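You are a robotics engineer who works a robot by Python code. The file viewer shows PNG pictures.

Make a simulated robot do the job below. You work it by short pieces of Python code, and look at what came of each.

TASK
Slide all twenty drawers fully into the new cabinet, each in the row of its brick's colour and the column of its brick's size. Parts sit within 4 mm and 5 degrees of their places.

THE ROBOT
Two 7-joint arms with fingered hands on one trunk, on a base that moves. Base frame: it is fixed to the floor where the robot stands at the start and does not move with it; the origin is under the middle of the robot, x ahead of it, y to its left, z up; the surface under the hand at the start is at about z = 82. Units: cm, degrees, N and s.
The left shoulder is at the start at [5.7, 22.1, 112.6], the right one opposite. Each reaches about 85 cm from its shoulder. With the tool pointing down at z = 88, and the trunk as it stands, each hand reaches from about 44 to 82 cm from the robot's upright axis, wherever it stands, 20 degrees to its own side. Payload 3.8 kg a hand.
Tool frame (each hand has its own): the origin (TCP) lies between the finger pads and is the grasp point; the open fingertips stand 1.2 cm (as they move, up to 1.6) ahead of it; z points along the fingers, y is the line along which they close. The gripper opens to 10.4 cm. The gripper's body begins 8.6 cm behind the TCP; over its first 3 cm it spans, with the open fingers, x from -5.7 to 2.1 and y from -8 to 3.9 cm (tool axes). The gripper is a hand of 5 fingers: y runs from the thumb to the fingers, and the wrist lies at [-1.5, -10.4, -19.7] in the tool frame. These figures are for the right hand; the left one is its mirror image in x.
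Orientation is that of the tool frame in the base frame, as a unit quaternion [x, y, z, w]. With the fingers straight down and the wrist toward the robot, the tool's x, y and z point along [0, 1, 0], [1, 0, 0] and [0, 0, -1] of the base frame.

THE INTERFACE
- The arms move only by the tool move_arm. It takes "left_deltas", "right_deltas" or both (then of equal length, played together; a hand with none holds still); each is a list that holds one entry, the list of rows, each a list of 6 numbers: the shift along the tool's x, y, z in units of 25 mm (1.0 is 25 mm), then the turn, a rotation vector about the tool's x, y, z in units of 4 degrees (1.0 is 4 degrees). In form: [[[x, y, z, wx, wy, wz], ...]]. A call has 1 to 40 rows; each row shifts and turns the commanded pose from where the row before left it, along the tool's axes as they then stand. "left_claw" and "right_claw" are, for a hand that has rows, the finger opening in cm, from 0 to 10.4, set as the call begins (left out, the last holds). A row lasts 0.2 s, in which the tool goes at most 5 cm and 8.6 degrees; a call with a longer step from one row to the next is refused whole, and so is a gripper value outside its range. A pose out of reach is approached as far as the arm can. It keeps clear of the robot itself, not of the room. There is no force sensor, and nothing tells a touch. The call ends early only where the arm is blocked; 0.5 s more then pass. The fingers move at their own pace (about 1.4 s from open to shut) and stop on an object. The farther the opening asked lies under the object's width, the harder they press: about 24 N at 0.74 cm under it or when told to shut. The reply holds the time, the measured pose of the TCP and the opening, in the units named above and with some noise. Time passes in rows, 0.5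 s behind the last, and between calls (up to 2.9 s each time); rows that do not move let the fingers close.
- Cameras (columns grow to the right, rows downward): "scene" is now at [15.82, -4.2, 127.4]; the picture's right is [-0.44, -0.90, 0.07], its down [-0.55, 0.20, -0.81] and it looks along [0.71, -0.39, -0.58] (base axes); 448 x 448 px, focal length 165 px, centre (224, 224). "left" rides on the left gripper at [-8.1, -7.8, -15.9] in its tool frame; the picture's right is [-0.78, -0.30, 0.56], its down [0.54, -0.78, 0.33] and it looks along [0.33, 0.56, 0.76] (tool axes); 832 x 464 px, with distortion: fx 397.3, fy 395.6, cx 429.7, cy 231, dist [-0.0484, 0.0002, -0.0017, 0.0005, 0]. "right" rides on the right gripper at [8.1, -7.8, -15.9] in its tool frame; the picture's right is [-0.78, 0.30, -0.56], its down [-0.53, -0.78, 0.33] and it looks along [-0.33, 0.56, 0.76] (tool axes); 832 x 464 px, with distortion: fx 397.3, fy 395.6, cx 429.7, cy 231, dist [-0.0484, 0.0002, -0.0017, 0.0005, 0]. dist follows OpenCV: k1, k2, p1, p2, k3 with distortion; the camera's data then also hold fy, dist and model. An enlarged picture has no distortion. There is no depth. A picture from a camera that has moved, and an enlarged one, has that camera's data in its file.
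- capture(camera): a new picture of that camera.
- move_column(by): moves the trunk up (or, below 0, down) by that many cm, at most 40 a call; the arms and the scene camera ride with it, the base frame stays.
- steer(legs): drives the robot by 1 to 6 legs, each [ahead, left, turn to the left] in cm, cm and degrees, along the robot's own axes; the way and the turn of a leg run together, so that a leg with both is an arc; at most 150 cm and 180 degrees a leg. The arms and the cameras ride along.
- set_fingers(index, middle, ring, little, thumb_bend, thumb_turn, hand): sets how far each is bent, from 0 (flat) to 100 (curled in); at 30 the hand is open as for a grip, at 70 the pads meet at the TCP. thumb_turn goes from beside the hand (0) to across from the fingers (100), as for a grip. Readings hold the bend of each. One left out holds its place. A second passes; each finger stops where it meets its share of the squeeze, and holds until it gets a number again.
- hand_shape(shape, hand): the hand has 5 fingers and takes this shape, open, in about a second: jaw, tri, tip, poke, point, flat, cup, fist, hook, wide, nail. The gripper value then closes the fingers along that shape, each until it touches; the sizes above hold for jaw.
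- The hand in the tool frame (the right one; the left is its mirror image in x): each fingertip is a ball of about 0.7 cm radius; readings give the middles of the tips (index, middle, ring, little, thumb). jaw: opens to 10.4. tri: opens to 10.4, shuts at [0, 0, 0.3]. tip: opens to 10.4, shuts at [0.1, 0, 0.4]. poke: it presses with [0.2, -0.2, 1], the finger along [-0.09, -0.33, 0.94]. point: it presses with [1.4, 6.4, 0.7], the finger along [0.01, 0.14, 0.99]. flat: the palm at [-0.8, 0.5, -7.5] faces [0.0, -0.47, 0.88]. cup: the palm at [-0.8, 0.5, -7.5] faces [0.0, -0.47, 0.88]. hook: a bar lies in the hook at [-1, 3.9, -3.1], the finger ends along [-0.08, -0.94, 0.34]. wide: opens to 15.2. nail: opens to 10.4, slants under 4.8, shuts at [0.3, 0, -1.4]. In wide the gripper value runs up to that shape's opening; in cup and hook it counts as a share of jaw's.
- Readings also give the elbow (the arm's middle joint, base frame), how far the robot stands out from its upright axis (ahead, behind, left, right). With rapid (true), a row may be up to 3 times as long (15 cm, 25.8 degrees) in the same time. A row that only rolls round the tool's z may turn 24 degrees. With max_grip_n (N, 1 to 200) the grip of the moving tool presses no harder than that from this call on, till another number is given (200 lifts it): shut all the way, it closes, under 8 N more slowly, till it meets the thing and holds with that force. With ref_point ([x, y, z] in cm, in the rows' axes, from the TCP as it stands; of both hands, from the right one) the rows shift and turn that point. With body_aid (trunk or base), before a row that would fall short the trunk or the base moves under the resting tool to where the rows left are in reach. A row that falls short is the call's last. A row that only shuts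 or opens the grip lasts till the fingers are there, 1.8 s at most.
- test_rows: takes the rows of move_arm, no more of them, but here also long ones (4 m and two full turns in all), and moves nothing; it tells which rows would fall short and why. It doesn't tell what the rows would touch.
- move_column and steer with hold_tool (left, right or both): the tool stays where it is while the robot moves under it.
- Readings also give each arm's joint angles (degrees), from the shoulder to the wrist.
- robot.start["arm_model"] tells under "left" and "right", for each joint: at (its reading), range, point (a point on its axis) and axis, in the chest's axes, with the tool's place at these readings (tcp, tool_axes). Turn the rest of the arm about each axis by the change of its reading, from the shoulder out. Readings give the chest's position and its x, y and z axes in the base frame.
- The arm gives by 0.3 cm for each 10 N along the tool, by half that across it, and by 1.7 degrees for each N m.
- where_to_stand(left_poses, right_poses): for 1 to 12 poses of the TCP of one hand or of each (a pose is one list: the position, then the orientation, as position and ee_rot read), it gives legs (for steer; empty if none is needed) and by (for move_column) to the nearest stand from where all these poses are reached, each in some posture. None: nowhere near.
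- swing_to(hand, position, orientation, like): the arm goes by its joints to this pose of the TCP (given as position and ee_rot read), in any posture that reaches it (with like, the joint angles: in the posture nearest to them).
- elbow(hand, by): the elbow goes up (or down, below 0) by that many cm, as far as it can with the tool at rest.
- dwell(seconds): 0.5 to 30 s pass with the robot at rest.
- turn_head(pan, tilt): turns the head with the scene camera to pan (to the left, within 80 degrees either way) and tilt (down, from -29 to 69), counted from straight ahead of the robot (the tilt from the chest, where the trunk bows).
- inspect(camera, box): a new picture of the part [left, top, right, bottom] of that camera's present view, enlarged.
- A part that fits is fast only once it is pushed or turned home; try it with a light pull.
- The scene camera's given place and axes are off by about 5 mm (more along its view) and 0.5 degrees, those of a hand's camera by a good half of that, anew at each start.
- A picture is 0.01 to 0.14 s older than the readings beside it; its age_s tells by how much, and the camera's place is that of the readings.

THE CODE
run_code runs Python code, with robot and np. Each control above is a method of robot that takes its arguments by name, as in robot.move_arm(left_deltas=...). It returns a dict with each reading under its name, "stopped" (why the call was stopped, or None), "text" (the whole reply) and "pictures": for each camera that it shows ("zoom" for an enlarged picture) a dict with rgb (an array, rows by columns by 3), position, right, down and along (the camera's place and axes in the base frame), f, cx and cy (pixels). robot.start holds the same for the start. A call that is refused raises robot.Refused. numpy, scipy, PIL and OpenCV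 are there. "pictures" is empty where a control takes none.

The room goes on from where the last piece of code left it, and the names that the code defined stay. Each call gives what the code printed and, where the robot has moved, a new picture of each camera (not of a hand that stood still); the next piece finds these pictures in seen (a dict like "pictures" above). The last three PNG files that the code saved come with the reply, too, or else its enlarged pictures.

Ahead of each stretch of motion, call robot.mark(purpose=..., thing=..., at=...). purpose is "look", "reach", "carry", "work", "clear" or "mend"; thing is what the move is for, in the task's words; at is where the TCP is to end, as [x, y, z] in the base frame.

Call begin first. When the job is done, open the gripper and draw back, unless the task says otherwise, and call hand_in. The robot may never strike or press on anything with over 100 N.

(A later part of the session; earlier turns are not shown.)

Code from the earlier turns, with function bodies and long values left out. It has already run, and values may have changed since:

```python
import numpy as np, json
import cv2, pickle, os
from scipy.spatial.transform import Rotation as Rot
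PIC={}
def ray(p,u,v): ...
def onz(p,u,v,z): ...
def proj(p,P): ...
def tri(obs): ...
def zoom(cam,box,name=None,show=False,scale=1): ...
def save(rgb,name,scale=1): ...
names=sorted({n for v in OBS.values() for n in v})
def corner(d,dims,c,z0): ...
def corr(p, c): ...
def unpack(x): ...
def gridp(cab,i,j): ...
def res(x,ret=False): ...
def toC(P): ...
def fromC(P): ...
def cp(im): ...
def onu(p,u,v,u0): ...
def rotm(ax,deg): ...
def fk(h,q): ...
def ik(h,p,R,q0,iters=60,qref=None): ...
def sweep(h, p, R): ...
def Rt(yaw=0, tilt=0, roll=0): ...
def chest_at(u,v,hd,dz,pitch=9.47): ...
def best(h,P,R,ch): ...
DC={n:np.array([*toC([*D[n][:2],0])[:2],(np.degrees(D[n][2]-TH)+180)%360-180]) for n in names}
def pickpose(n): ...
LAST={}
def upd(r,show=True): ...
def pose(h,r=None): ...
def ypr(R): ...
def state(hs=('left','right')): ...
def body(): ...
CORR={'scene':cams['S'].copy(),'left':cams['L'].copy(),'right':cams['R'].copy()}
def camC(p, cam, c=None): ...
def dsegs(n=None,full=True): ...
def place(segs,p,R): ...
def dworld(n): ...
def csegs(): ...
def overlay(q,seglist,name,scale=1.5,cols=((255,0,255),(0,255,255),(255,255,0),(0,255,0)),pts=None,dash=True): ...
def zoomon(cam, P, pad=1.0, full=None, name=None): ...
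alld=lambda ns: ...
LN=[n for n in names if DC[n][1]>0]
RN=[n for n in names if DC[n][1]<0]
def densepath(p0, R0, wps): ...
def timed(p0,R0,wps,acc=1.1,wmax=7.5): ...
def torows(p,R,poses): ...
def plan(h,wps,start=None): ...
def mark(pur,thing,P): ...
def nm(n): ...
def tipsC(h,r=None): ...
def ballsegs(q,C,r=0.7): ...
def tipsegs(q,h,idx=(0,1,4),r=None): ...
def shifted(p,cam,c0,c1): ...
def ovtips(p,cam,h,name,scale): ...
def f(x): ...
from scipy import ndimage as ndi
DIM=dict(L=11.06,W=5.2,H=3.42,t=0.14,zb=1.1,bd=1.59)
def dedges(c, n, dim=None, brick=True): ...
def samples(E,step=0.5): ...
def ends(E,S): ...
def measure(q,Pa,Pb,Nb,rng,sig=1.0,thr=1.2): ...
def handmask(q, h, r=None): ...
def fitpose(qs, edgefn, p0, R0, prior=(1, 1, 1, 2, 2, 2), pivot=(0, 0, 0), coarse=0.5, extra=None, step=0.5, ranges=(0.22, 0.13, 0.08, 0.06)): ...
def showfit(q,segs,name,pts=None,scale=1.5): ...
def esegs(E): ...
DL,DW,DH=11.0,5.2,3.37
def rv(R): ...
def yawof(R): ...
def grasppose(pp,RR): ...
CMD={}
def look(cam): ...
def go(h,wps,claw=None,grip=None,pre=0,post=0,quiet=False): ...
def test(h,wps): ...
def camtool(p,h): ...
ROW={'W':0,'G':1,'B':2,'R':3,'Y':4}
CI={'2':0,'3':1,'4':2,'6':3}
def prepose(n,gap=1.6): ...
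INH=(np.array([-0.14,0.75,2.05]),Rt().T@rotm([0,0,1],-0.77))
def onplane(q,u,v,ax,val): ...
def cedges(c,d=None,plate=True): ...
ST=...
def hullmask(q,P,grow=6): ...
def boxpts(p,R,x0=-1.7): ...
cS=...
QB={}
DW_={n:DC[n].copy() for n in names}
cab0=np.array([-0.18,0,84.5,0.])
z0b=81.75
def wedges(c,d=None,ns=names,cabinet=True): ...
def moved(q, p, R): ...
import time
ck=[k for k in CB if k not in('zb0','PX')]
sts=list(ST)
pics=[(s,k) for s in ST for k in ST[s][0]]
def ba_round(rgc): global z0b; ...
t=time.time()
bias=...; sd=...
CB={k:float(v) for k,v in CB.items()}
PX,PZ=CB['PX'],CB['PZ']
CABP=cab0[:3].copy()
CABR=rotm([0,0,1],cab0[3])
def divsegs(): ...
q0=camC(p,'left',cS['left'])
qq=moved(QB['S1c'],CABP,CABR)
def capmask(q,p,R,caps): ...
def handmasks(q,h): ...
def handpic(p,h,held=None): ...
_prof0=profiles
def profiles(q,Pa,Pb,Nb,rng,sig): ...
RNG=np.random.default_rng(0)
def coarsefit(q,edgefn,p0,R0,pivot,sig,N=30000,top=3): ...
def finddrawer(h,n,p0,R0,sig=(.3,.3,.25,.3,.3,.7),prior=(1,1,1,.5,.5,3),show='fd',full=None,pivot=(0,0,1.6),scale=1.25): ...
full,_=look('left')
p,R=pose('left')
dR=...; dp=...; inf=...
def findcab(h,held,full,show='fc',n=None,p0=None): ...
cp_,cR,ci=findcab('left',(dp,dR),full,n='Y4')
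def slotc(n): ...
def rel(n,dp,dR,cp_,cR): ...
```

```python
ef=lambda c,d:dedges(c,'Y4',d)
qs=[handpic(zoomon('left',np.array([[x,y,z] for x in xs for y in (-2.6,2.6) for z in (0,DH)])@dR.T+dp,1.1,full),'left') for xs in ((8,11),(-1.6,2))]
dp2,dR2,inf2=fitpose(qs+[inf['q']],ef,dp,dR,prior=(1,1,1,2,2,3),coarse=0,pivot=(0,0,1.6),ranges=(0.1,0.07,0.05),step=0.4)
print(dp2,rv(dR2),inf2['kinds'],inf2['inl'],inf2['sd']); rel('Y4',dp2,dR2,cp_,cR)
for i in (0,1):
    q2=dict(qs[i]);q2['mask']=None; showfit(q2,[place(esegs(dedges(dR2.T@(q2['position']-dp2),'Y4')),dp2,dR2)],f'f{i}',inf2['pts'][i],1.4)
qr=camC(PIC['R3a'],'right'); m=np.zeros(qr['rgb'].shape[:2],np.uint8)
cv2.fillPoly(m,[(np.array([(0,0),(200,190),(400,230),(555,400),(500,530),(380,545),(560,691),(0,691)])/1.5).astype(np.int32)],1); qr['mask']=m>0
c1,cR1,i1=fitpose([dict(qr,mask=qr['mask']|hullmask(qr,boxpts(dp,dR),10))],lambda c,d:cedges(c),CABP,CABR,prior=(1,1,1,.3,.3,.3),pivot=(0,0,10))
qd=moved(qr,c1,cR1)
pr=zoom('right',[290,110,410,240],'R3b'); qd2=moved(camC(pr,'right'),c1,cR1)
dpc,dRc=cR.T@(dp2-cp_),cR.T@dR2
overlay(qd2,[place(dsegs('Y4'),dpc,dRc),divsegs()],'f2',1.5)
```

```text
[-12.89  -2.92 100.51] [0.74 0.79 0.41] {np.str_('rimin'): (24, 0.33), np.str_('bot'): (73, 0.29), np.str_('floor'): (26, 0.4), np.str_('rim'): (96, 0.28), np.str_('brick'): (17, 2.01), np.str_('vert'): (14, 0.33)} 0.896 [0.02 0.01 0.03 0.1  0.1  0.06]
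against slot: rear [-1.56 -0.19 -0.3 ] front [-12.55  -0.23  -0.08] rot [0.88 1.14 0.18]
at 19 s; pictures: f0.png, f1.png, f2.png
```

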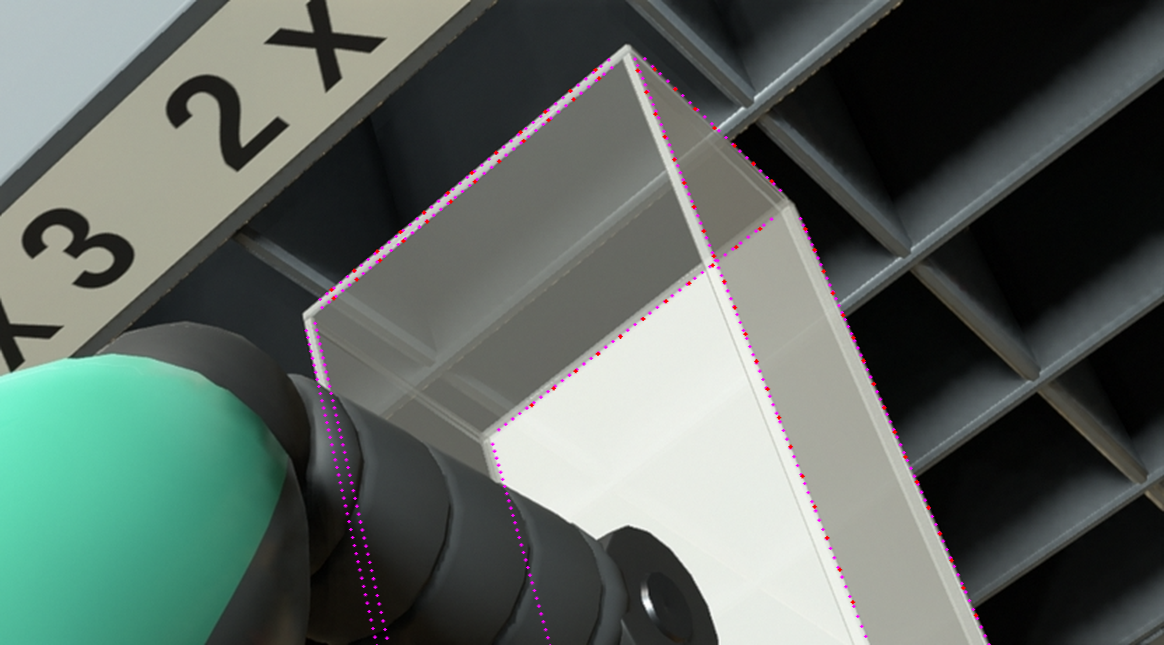

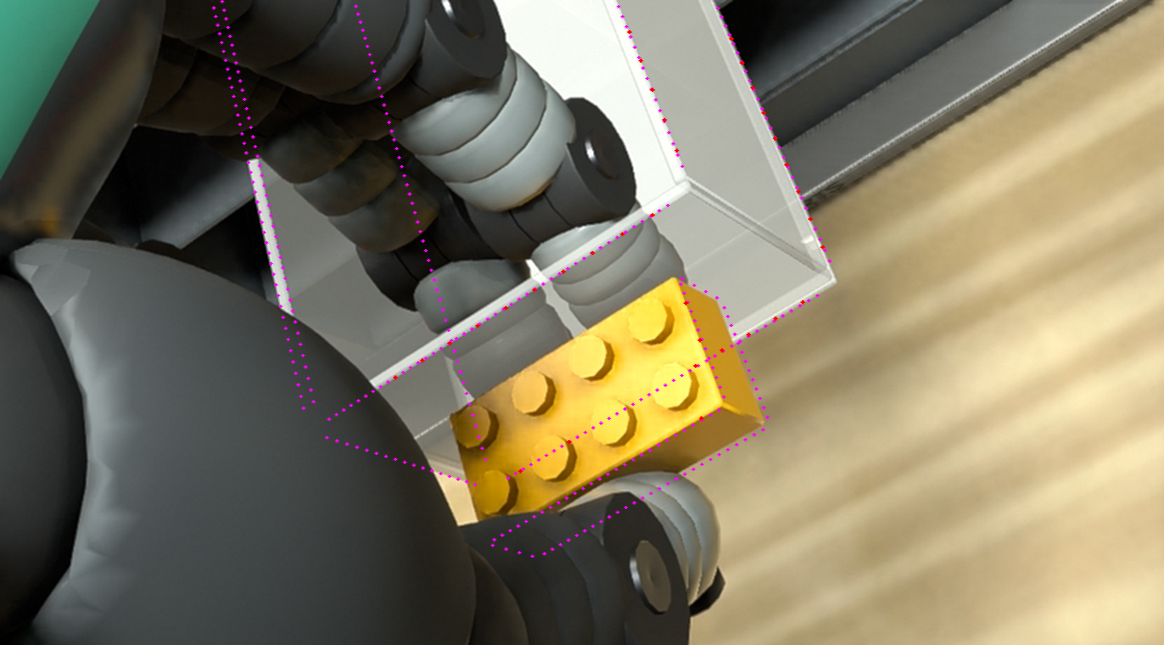

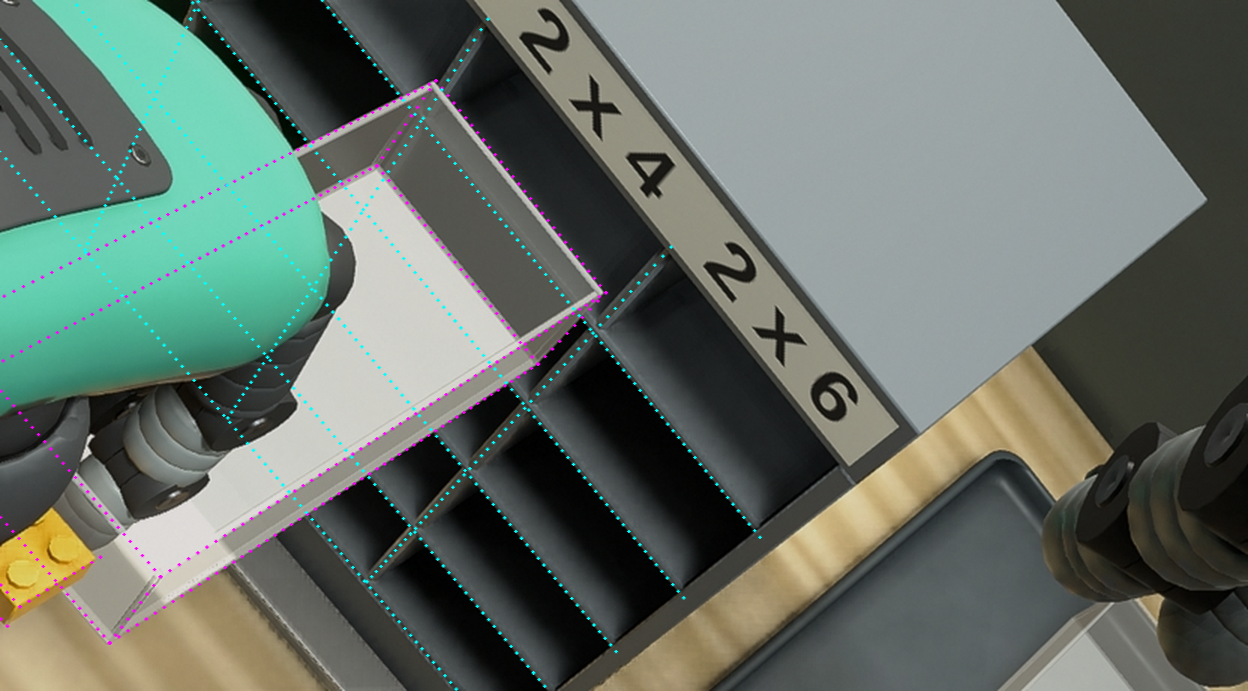

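```python
def target(h,n,dp,dR,cp_,cR,rear,dv=0,dz=0):
    # commanded pose that puts the drawer's rear at 'rear' cm inside the slot's mouth, square and centred
    des=cp_+cR@(slotc(n)+[rear-DL,dv,-DH/2+dz]); Rr=cR@dR.T; p,R=CMD[h]
    return des+Rr@(p-dp),Rr@R
def held(h,n,inh,show='fd',full=None,sig=(.12,.15,.15,1,1.5,1.5)):
    p,R=pose(h); dp,dR,inf=finddrawer(h,n,p+R@inh[0],R@inh[1],sig=sig,prior=(1,1,1,2,2,3),full=full,show=None)
    qs=[handpic(zoomon(h,np.array([[x,y,z] for x in xs for y in (-2.6,2.6) for z in (0,DH)])@dR.T+dp,1.1,full),h) for xs in ((8,11),(-1.6,2))]
    dp,dR,i2=fitpose([inf['q']]+qs,lambda c,d:dedges(c,n,d),dp,dR,prior=(1,1,1,2,2,3),coarse=0,pivot=(0,0,1.6),ranges=(0.1,0.07,0.05),step=0.4)
    print('  in tool',R.T@(dp-p),rv(R.T@dR@Rt()),'inl',round(i2['inl'],2),i2['n'])
    if show: q2=dict(inf['q']);q2['mask']=None; showfit(q2,[place(esegs(dedges(dR.T@(q2['position']-dp),n)),dp,dR)],show,i2['pts'][0],1.25)
    return dp,dR,(R.T@(dp-p),R.T@dR)
dp,dR=dp2,dR2; p,R=pose('left'); INH=(R.T@(dp-p),R.T@dR)
P,Rr=target('left','Y4',dp,dR,cp_,cR,-0.35); print(P,ypr(Rr))
go('left',[(P,Rr,0.6)])
full,_=look('left'); dp,dR,INH=held('left','Y4',INH,full=full)
cp_,cR,ci=findcab('left',(dp,dR),full,n='Y4',show=None); rel('Y4',dp,dR,cp_,cR)
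```

```text
[-12.35  -2.64 102.63] [ 0.53  1.13 -0.88]
left 3 rows at [-12.43  -2.79 102.53] ypr [ 0.53  1.26 -0.6 ] err [-0.08 -0.15 -0.1 ] [ 0.29 -0.13  0.01] w 1.47 q [64.9, 18.5, -72.2, 100.8, 29.3, -91.0, 72.2]
drawer Y4 [-11.58  -2.79 100.83] rot [ 0.16 -0.25  0.34] n 134 inl 0.9 sd [0.03 0.02 0.05 0.14 0.14 0.09]
  in tool [0.02 0.82 1.73] [0.99 0.8  0.17] inl 0.9 262
cabinet [-0.11  0.06 84.88] rot [-0.1  -0.29  0.13] n 531 inl 0.96 sd [0.01 0.01 0.01 0.03 0.02 0.05]
against slot: rear [-0.39  0.03  0.13] front [-11.39  -0.01   0.14] rot [0.3  0.02 0.23]
at 20 s; pictures: scene, left, fd.png
```

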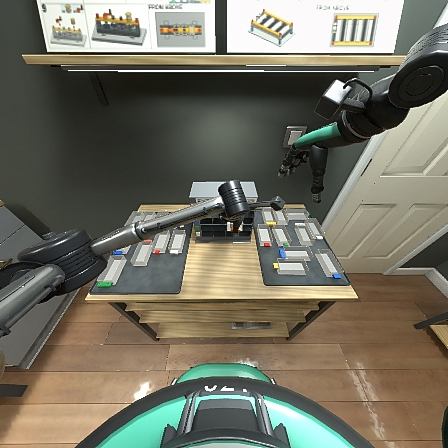

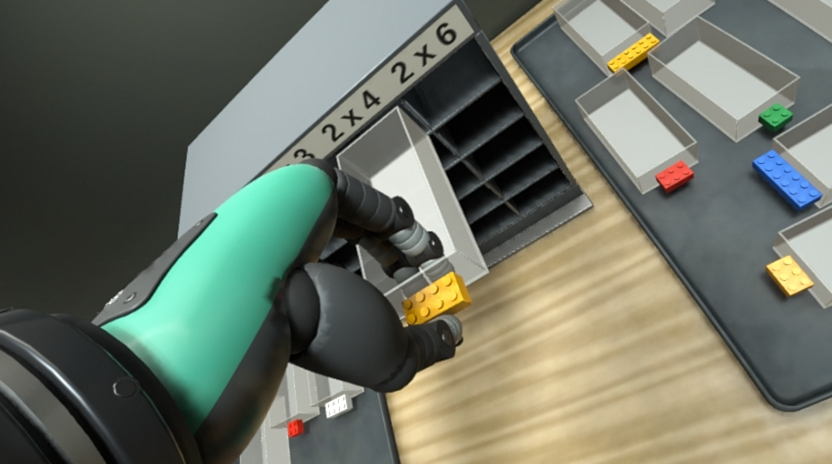

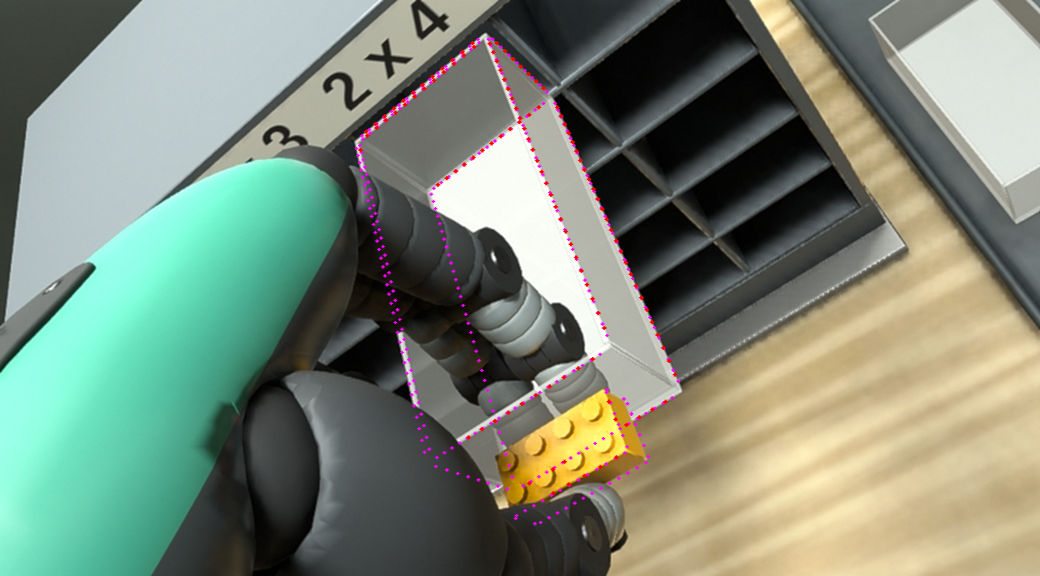

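```python
def orth(M): u_,_,vt=np.linalg.svd(M); return u_@vt
Rl=orth(np.array([[-0.7759,-0.2957,0.5572],[0.5348,-0.7769,0.3323],[0.3346,0.5558,0.7610]]).T)
TC={'left':(np.array([-8.1,-7.8,-15.9]),Rl),'right':(np.array([8.1,-7.8,-15.9]),np.diag([-1,1,1.])@Rl@np.diag([-1,1,1.]))}
_pose_meas=pose
def tool(h): return CMD.get(h) or _pose_meas(h)
def handcam(p,h):
    # hand camera placed by the commanded tool pose (the readings carry noise)
    pt,R=tool(h); t,Rc=TC[h]; c=CORR[h]; Rc=R@Rc; q=dict(p); q['position']=pt+R@t+Rc@c[:3]; Rc=Rc@Rot.from_rotvec(np.radians(c[3:])).as_matrix()
    q['right'],q['down'],q['along']=Rc.T; return q
def handmasks(q,h):
    p,R=tool(h); s=-1 if h=='left' else 1; T=np.array(LAST[h+'_fingertips']); F=[]
    for i in (0,1):
        x,y,z=T[i]; dip=[x,y+0.55+0.1*(2.6-y),-1.3]; pip=[x*1.1,2.0+0.42*y,-3.2]; mcp=[x*1.3,2.0,-7.3]
        F+=[(T[i],dip,0.9,1.1),(dip,pip,1.1,1.2),(pip,mcp,1.2,1.4)]
    F+=[([0,1.8,-7.5],[0,-4,-12],2.0,3.0),([-2.6*s,1,-3.6],[-2.6*s,0,-6],1.3,1.5)]
    x,y,z=T[4]; ip=[x,y-1.4,-1.0]; mc=[x+0.3*s,-3.7+0.3*y,-4.0]
    Th=[(T[4],ip,0.9,1.1),(ip,mc,1.1,1.5),(mc,[0.3*s,-2.8,-8.5],1.5,1.9)]
    return capmask(q,p,R,F),capmask(q,p,R,Th)
def handpic(p,h,held=None):
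    q=handcam(p,h); f,t=handmasks(q,h); q['mask']=t; q['fmask']=f; q['tool']=tool(h); q['ytip']=min(LAST[h+'_fingertips'][0][1],LAST[h+'_fingertips'][1][1])
    if held is not None: q['mask']=t|f|hullmask(q,boxpts(*held),8)
    return q
def held(h,n,inh,show='fd',full=None,sig=(.12,.15,.15,1,1.5,1.5)):
    p,R=tool(h); dp,dR,inf=finddrawer(h,n,p+R@inh[0],R@inh[1],sig=sig,prior=(1,1,1,2,2,3),full=full,show=None)
    qs=[handpic(zoomon(h,np.array([[x,y,z] for x in xs for y in (-2.6,2.6) for z in (0,DH)])@dR.T+dp,1.1,full),h) for xs in ((8,11),(-1.6,2))]
    dp,dR,i2=fitpose([inf['q']]+qs,lambda c,d:dedges(c,n,d),dp,dR,prior=(1,1,1,2,2,3),coarse=0,pivot=(0,0,1.6),ranges=(0.1,0.07,0.05),step=0.4)
    print('  in tool',R.T@(dp-p),rv(R.T@dR@Rt()),'inl',round(i2['inl'],2),i2['n'])
    if show: q2=dict(inf['q']);q2['mask']=None; showfit(q2,[place(esegs(dedges(dR.T@(q2['position']-dp),n)),dp,dR)],show,i2['pts'][0],1.25)
    return dp,dR,(R.T@(dp-p),R.T@dR)
dp,dR,INH=held('left','Y4',(np.array([0.05,0.75,1.9]),INH[1]),full=full,show=None)
cp_,cR,ci=findcab('left',(dp,dR),full,n='Y4',show=None); rel('Y4',dp,dR,cp_,cR)
P1,R1=target('left','Y4',dp,dR,cp_,cR,-0.15,dz=0.03); P2,R2=target('left','Y4',dp,dR,cp_,cR,0.9,dz=0.03); P3,R3=target('left','Y4',dp,dR,cp_,cR,2.0,dz=0.0)
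go('left',[(P1,R1,0.3),(P2,R2,0.4),(P3,R3,0.8)])
full,_=look('left'); p,R=tool('left')
pz=zoomon('left',place(dsegs('Y4'),p+R@INH[0],R@INH[1]),1.15,full); overlay(handcam(pz,'left'),[place(dsegs('Y4',False),p+R@INH[0],R@INH[1])],'fd',1.4)
```

```text
drawer Y4 [-11.51  -2.71 100.8 ] rot [-0.04 -0.15  0.29] n 135 inl 0.84 sd [0.03 0.02 0.04 0.14 0.13 0.09]
  in tool [-0.04  0.81  1.85] [1.   0.86 0.2 ] inl 0.89 267
cabinet [-0.08  0.06 84.82] rot [-0.35 -0.14  0.09] n 527 inl 0.97 sd [0.01 0.01 0.01 0.03 0.02 0.05]
against slot: rear [-0.39  0.03  0.13] front [-11.39  -0.01   0.13] rot [0.32 0.01 0.23]
left 6 rows at [-10.07  -2.76 102.39] ypr [ 0.21  1.19 -1.1 ] err [-0.11 -0.13 -0.11] [ 0.1  -0.05 -0.09] w 1.47 q [65.4, 17.6, -71.3, 95.7, 29.9, -87.4, 69.2]
at 22 s; pictures: scene, left, fd.png
```

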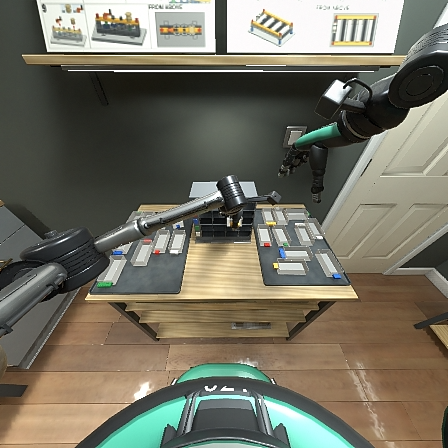

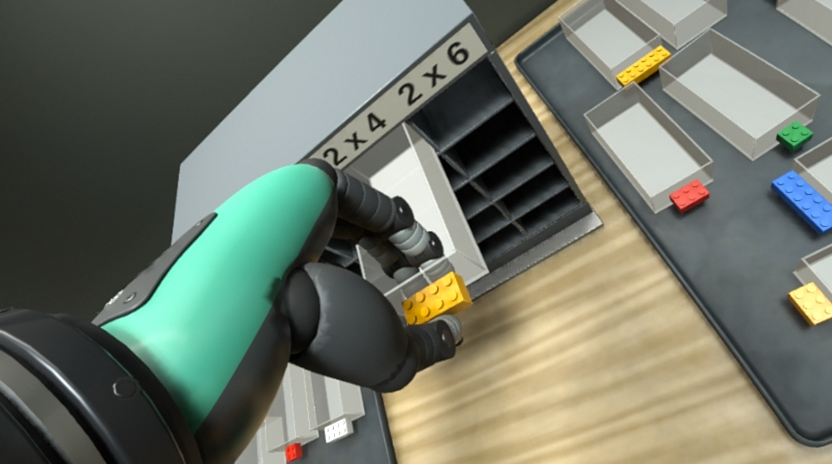

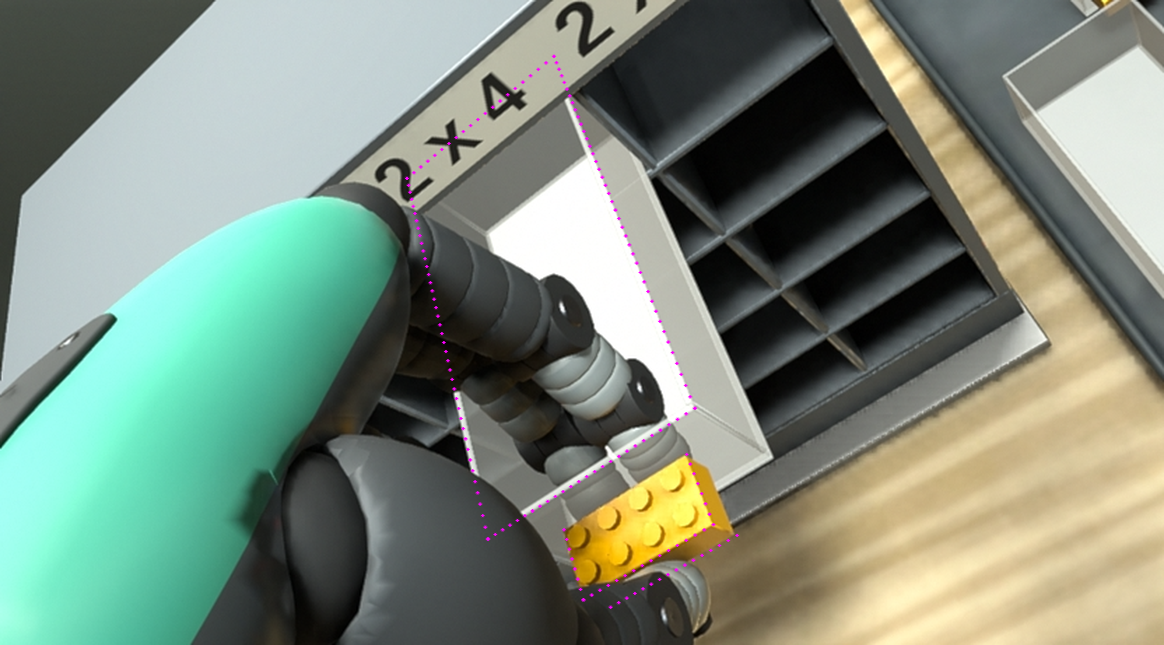

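```python
P,R=CMD['left']
go('left',[(P+cR@[4.0,0,-0.05],R,1.3)])
mark('clear',nm('Y4'),CMD['left'][0]+[-4,0,3])
go('left',[],claw=3.9,pre=1); print(LAST['left_fingertips'])
p=zoom('right',[270,90,430,250],'t1',True,1.5)
p=zoom('left',[280,90,540,370],'t2',True,1.5)
```

```text
left 5 rows at [ -6.19  -2.74 102.43] ypr [ 0.21  1.19 -1.1 ] err [-0.22 -0.12 -0.03] [ 0.1  -0.05 -0.09] w 1.47 q [67.9, 14.8, -71.2, 85.9, 31.7, -82.4, 65.3]
left 1 rows at [ -6.19  -2.62 102.33] ypr [-0.04  1.26 -1.01] err [-0.22 -0.01 -0.13] [ 0.2  -0.12 -0.34] w 3.77 q [67.8, 14.8, -71.3, 86.2, 31.5, -82.4, 65.4]
[[-0.93, 2.56, 0.39], [0.93, 2.56, 0.33], [2.44, -0.71, -5.59], [3.57, -0.83, -6.21], [-0.02, -2.63, 0.3]]
at 25 s; pictures: scene, left, t1.png, t2.png
```

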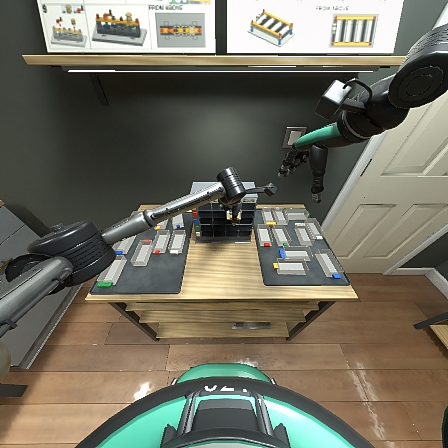

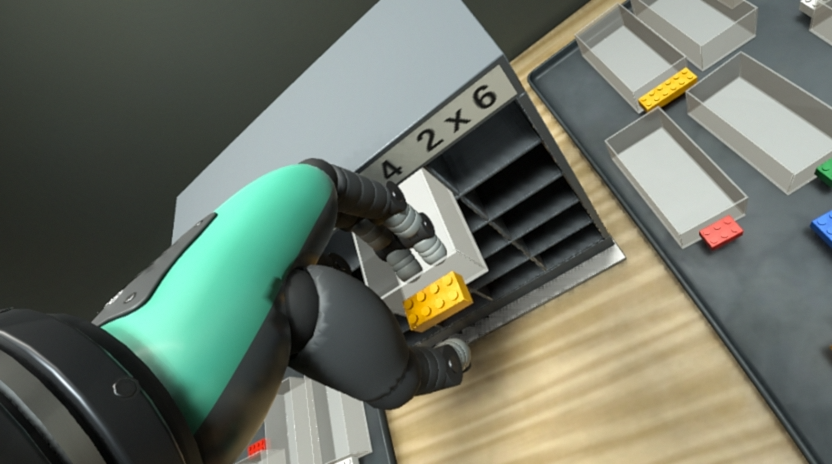

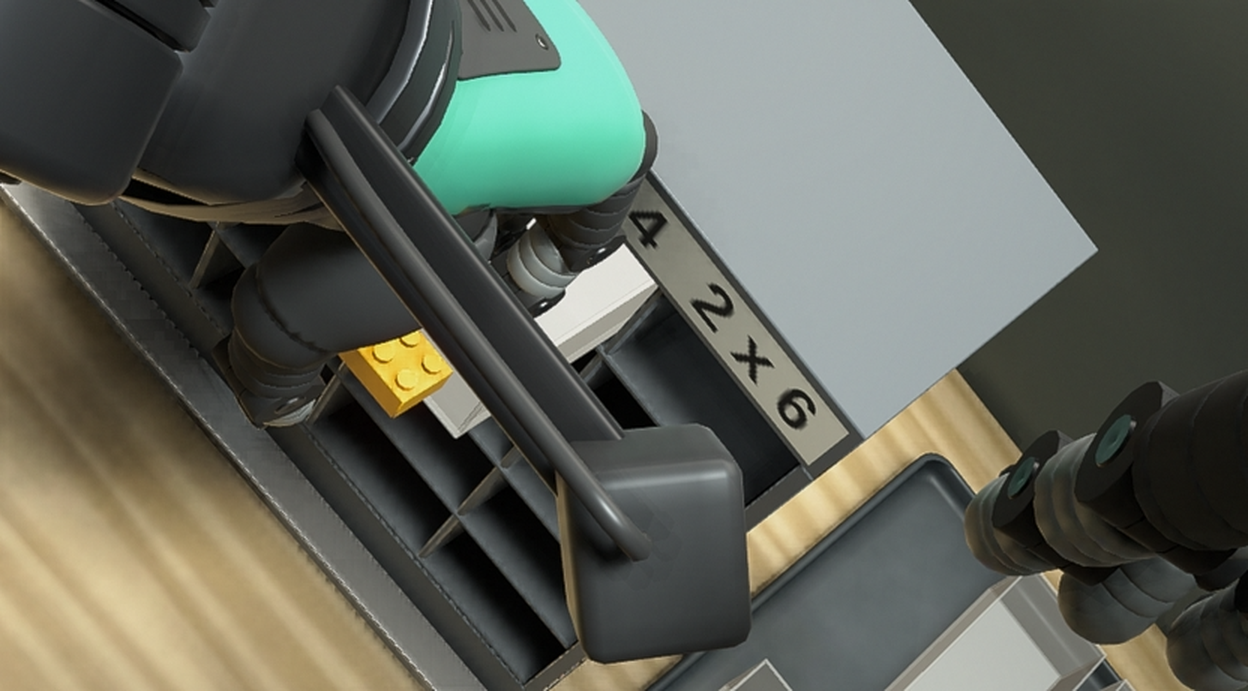

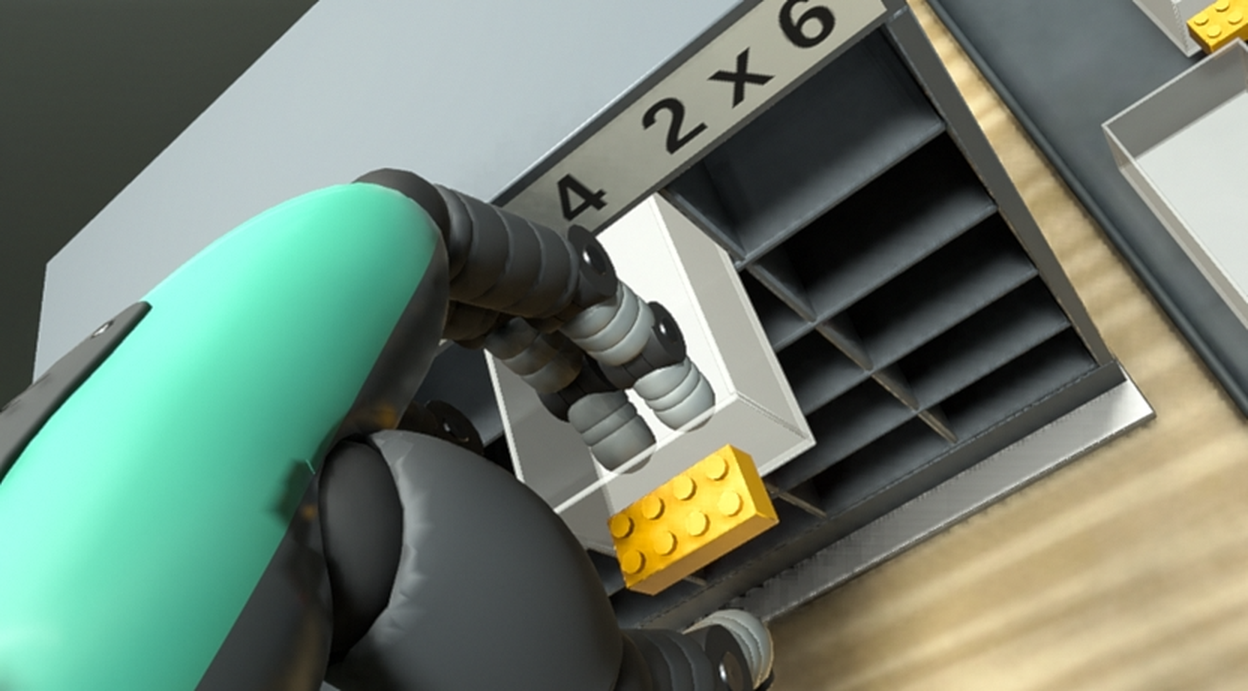

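```python
q=handcam(PIC['t2'],'left'); qt=moved(q,*tool('left'))
for k,uv,x in (('PIP',(592,260),-1.8),('DIP',(662,332),-1.7),('PIPback',(583,227),-1.5),('DIPback',(662,302),-1.4),('MCPback',(400,168),-1.3)): print(k,onplane(qt,uv[0]/1.5,uv[1]/1.5,0,x))
FT=np.array([0,2.56,0.36]); BZ=DIM['zb']+0.48
def fpose(n,cp_,cR,u,dz,tilt,dv=0):
    # tool pose with the two fingertips' middle at u from the cabinet's face, dz over the seated brick's middle
    R=cR@Rt(0,tilt); return cp_+cR@(slotc(n)+[u,dv,-1.8+BZ+dz])-R@FT,R
def outpath(n,cp_,cR,ins,end):
    uf=ins-DL
    return [(*fpose(n,cp_,cR,uf+1.5,3.25,6),1.6,0.8),(*fpose(n,cp_,cR,uf-3.1,3.25,24),2.0,1.3),(*fpose(n,cp_,cR,uf-3.1,-0.05,28),1.6,0.6),(*fpose(n,cp_,cR,uf-1.6,-0.05,28),0.8,0.3),(*fpose(n,cp_,cR,end-1.59-0.7-1.0,0,28),1.3,0.3),(*fpose(n,cp_,cR,end-1.59-0.7,0,28),0.5)]
w=outpath('Y4',cp_,cR,6.0,-0.7)
print(CMD['left'][0]+CMD['left'][1]@FT-cp_-cR@slotc('Y4'))
if test('left',w):
    mark('work',nm('Y4')+': push it home',w[-1][0]); go('left',w)
full,_=look('left'); p=zoom('left',[300,130,560,380],'t2',True,1.5)
```

```text
PIP [-1.8   3.92 -3.46]
DIP [-1.7   3.16 -1.39]
PIPback [-1.5   5.45 -2.78]
DIPback [-1.4   4.79 -0.15]
MCPback [-1.3   3.96 -7.67]
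[-3.28  0.07 -0.23]
left 13 rows at [ -5.8   -2.75 101.19] ypr [ 0.09 28.13 -0.46] err [-0.26 -0.06 -0.06] [-0.06  0.01 -0.22] w 3.85 q [63.9, 19.9, -83.8, 97.5, -0.8, -77.4, 84.8]
at 28 s; pictures: scene, left, t2.png
```

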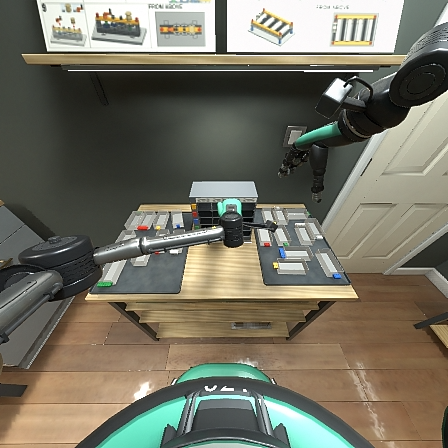

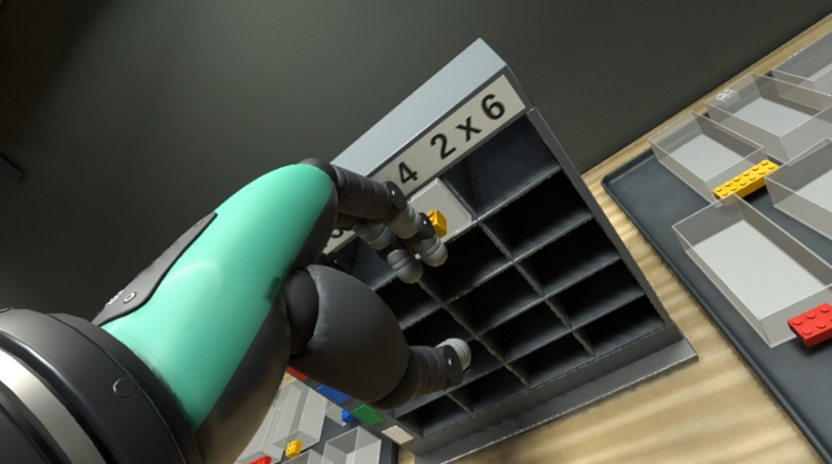

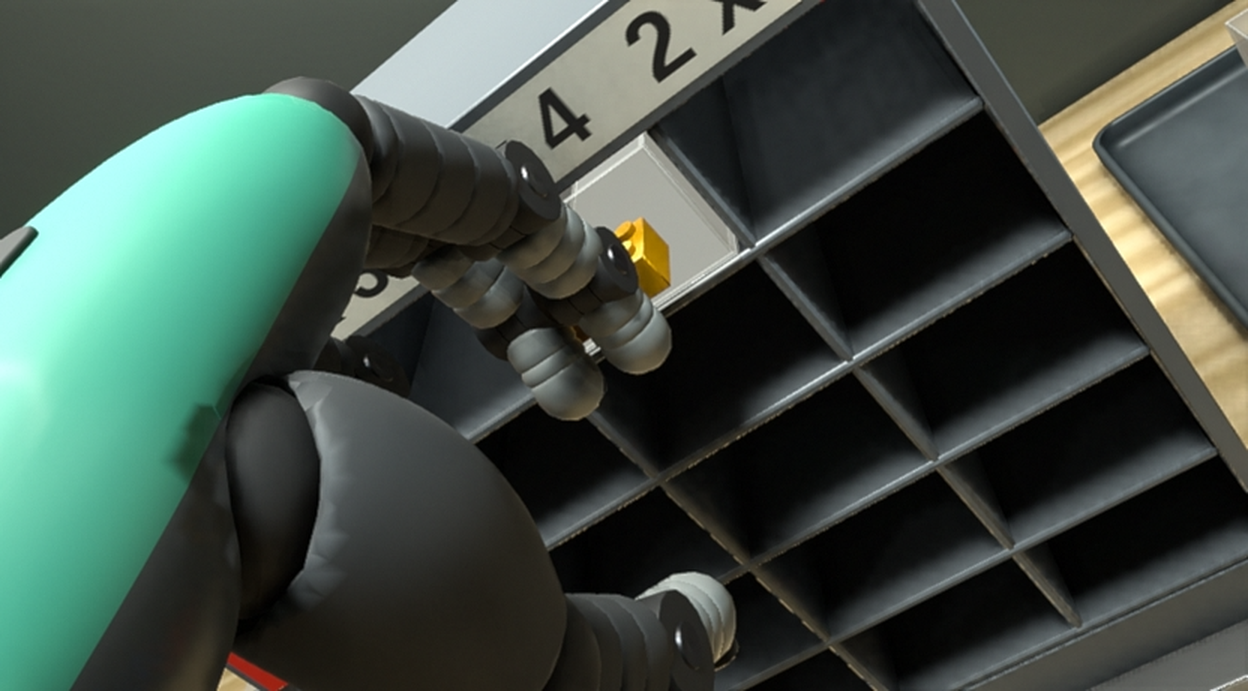

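```python
cp2,cR2,ci=findcab('left',(cp_+cR@(slotc('Y4')+[-0.5,0,-1.8]),cR),full,n='Y4',show='fc')
p=zoom('left',[405,165,485,250],'t2'); q=moved(handcam(p,'left'),cp2,cR2)
def frontsegs(n,u,dv=0): return place(dsegs(n)[[2,6,8,9,12,13,14,15]],slotc(n)+[u,dv,-1.8],np.eye(3))
overlay(q,[frontsegs('Y4',0),frontsegs('Y4',-0.5)],'t2',1.5)
```

```text
cabinet [ 0.15  0.12 84.92] rot [-0.04 -0.44  0.27] n 420 inl 0.87 sd [0.01 0.01 0.01 0.03 0.04 0.07]
at 28 s; pictures: fc.png, t2.png
```

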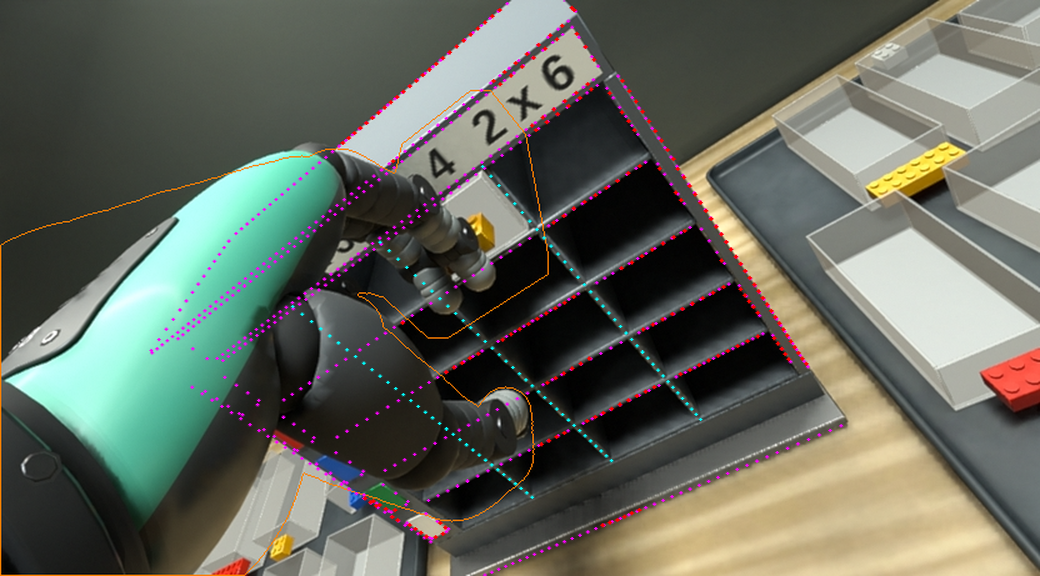

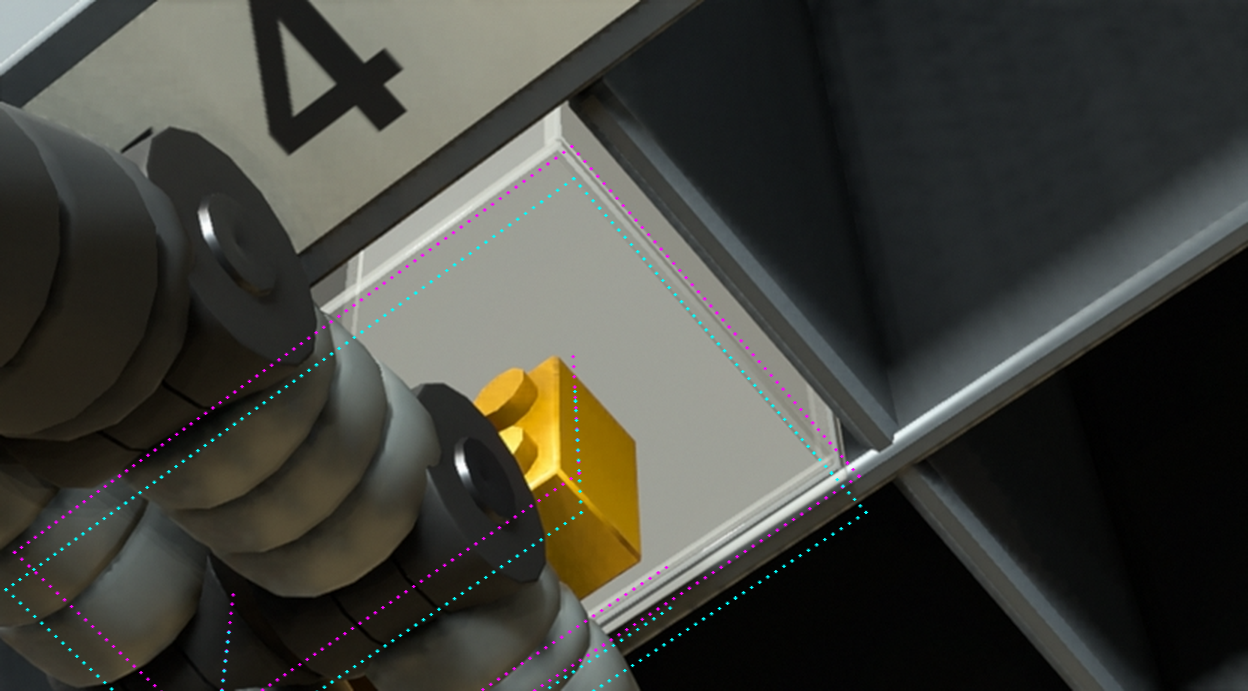

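```python
p=zoom('right',[290,120,370,200],'t1'); qr=moved(camC(p,'right'),c1,cR1)
pt,Rt_=tool('left'); Tp=(np.array(LAST['left_fingertips'])@Rt_.T+pt-cp2)@cR2; print(Tp[:2]-slotc('Y4'))
overlay(qr,[frontsegs('Y4',0.15),np.concatenate([ballsegs(qr,Tp[i]) for i in (0,1)]),divsegs()],'t1',1.5)
p=zoom('scene',[215,190,255,230],'t3',True,2)
```

```text
[[-3.13 -0.88 -0.31]
 [-3.16  0.98 -0.27]]
at 28 s; pictures: t1.png, t3.png
```

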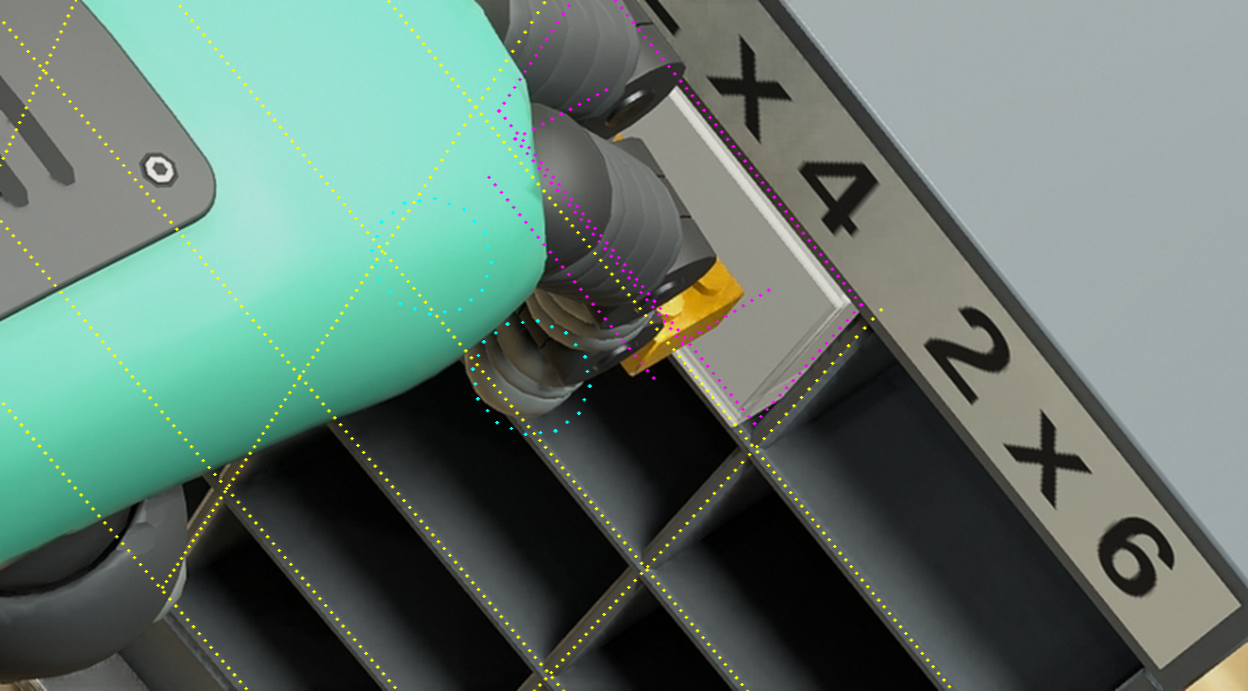

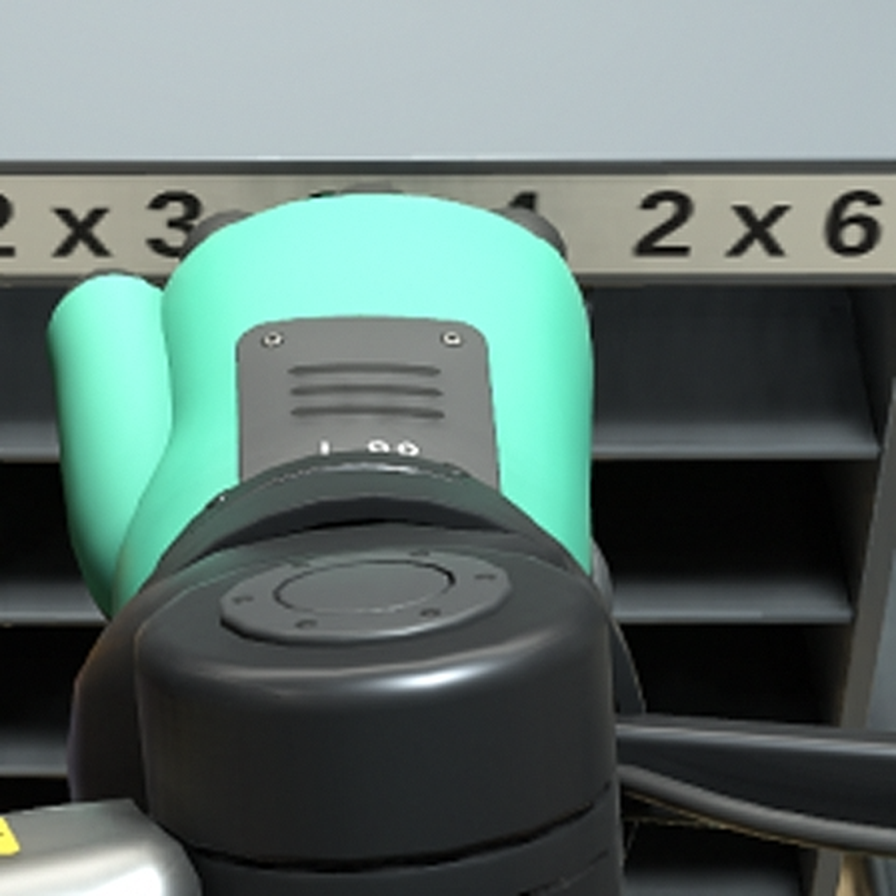

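```python
P,R=CMD['left']
go('left',[(P+cR2@[1.2,0,0.05],R,0.35)]); print(LAST['left_fingertips'])
full,_=look('left')
cp3,cR3,ci=findcab('left',(cp2+cR@(slotc('Y4')+[-0.5,0,-1.8]),cR),full,n='Y4',show=None)
pt,Rt_=tool('left'); Tp=(np.array(LAST['left_fingertips'])@Rt_.T+pt-cp3)@cR3; print(Tp[:2]-slotc('Y4'))
p=zoom('left',[405,175,495,275],'t2'); q=moved(handcam(p,'left'),cp3,cR3)
overlay(q,[frontsegs('Y4',0),frontsegs('Y4',0.3)],'t2',1.5)
p=zoom('right',[290,120,370,200],'t1',True,1.3)
```

```text
left 4 rows at [ -5.12  -2.98 101.47] ypr [-0.01 28.54 -0.45] err [-0.79 -0.29  0.16] [-0.05 -0.41 -0.31] w 3.6 q [64.1, 19.2, -83.4, 95.7, -0.9, -76.1, 84.4]
 30.0, 30.0, 30.0, 97.0]
right_fingertips: [[0.62, 5.79, 0.29], [-1.04, 5.93, 0.39], [-2.77, 5.86, 0.05], [-4.32, 5.71, -1.93], [-0.01, -5.94, 0.12]]
right_joint angles: [-24.3, 124.1, 43.1, 120.7, 100.9, -53.2, 36.5]
right_elbow: [-9.04, -57.0, 143.55]
left joints allow a turn about the tool's z of: [70.0, -90.0]
trunk travel left (down, up): [-35.4, 10.2]
robot x, y, heading: [-3.51, -10.94, -21.0]
stands out: [60.7, 35.8, 35.1, 53.0]
chest position: [-5.99, -9.87, 128.27]
chest axes: [[0.9336, -0.3572, -0.0273], [0.3573, 0.934, 0.0002], [0.0254, -0.0099, 0.9996]]
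head pan, tilt: [0.1, 42.0]
[[-0.78, 2.49, 0.37], [0.84, 2.12, 0.26], [2.54, -0.77, -5.47], [3.57, -0.83, -6.21], [-0.02, -2.63, 0.3]]
cabinet [-0.15  0.05 84.89] rot [-0.03  0.19  0.08] n 407 inl 0.84 sd [0.01 0.01 0.01 0.03 0.05 0.06]
[[-2.68 -0.97 -0.1 ]
 [-3.05  0.65 -0.19]]
at 30 s; pictures: scene, left, t2.png, t1.png
```

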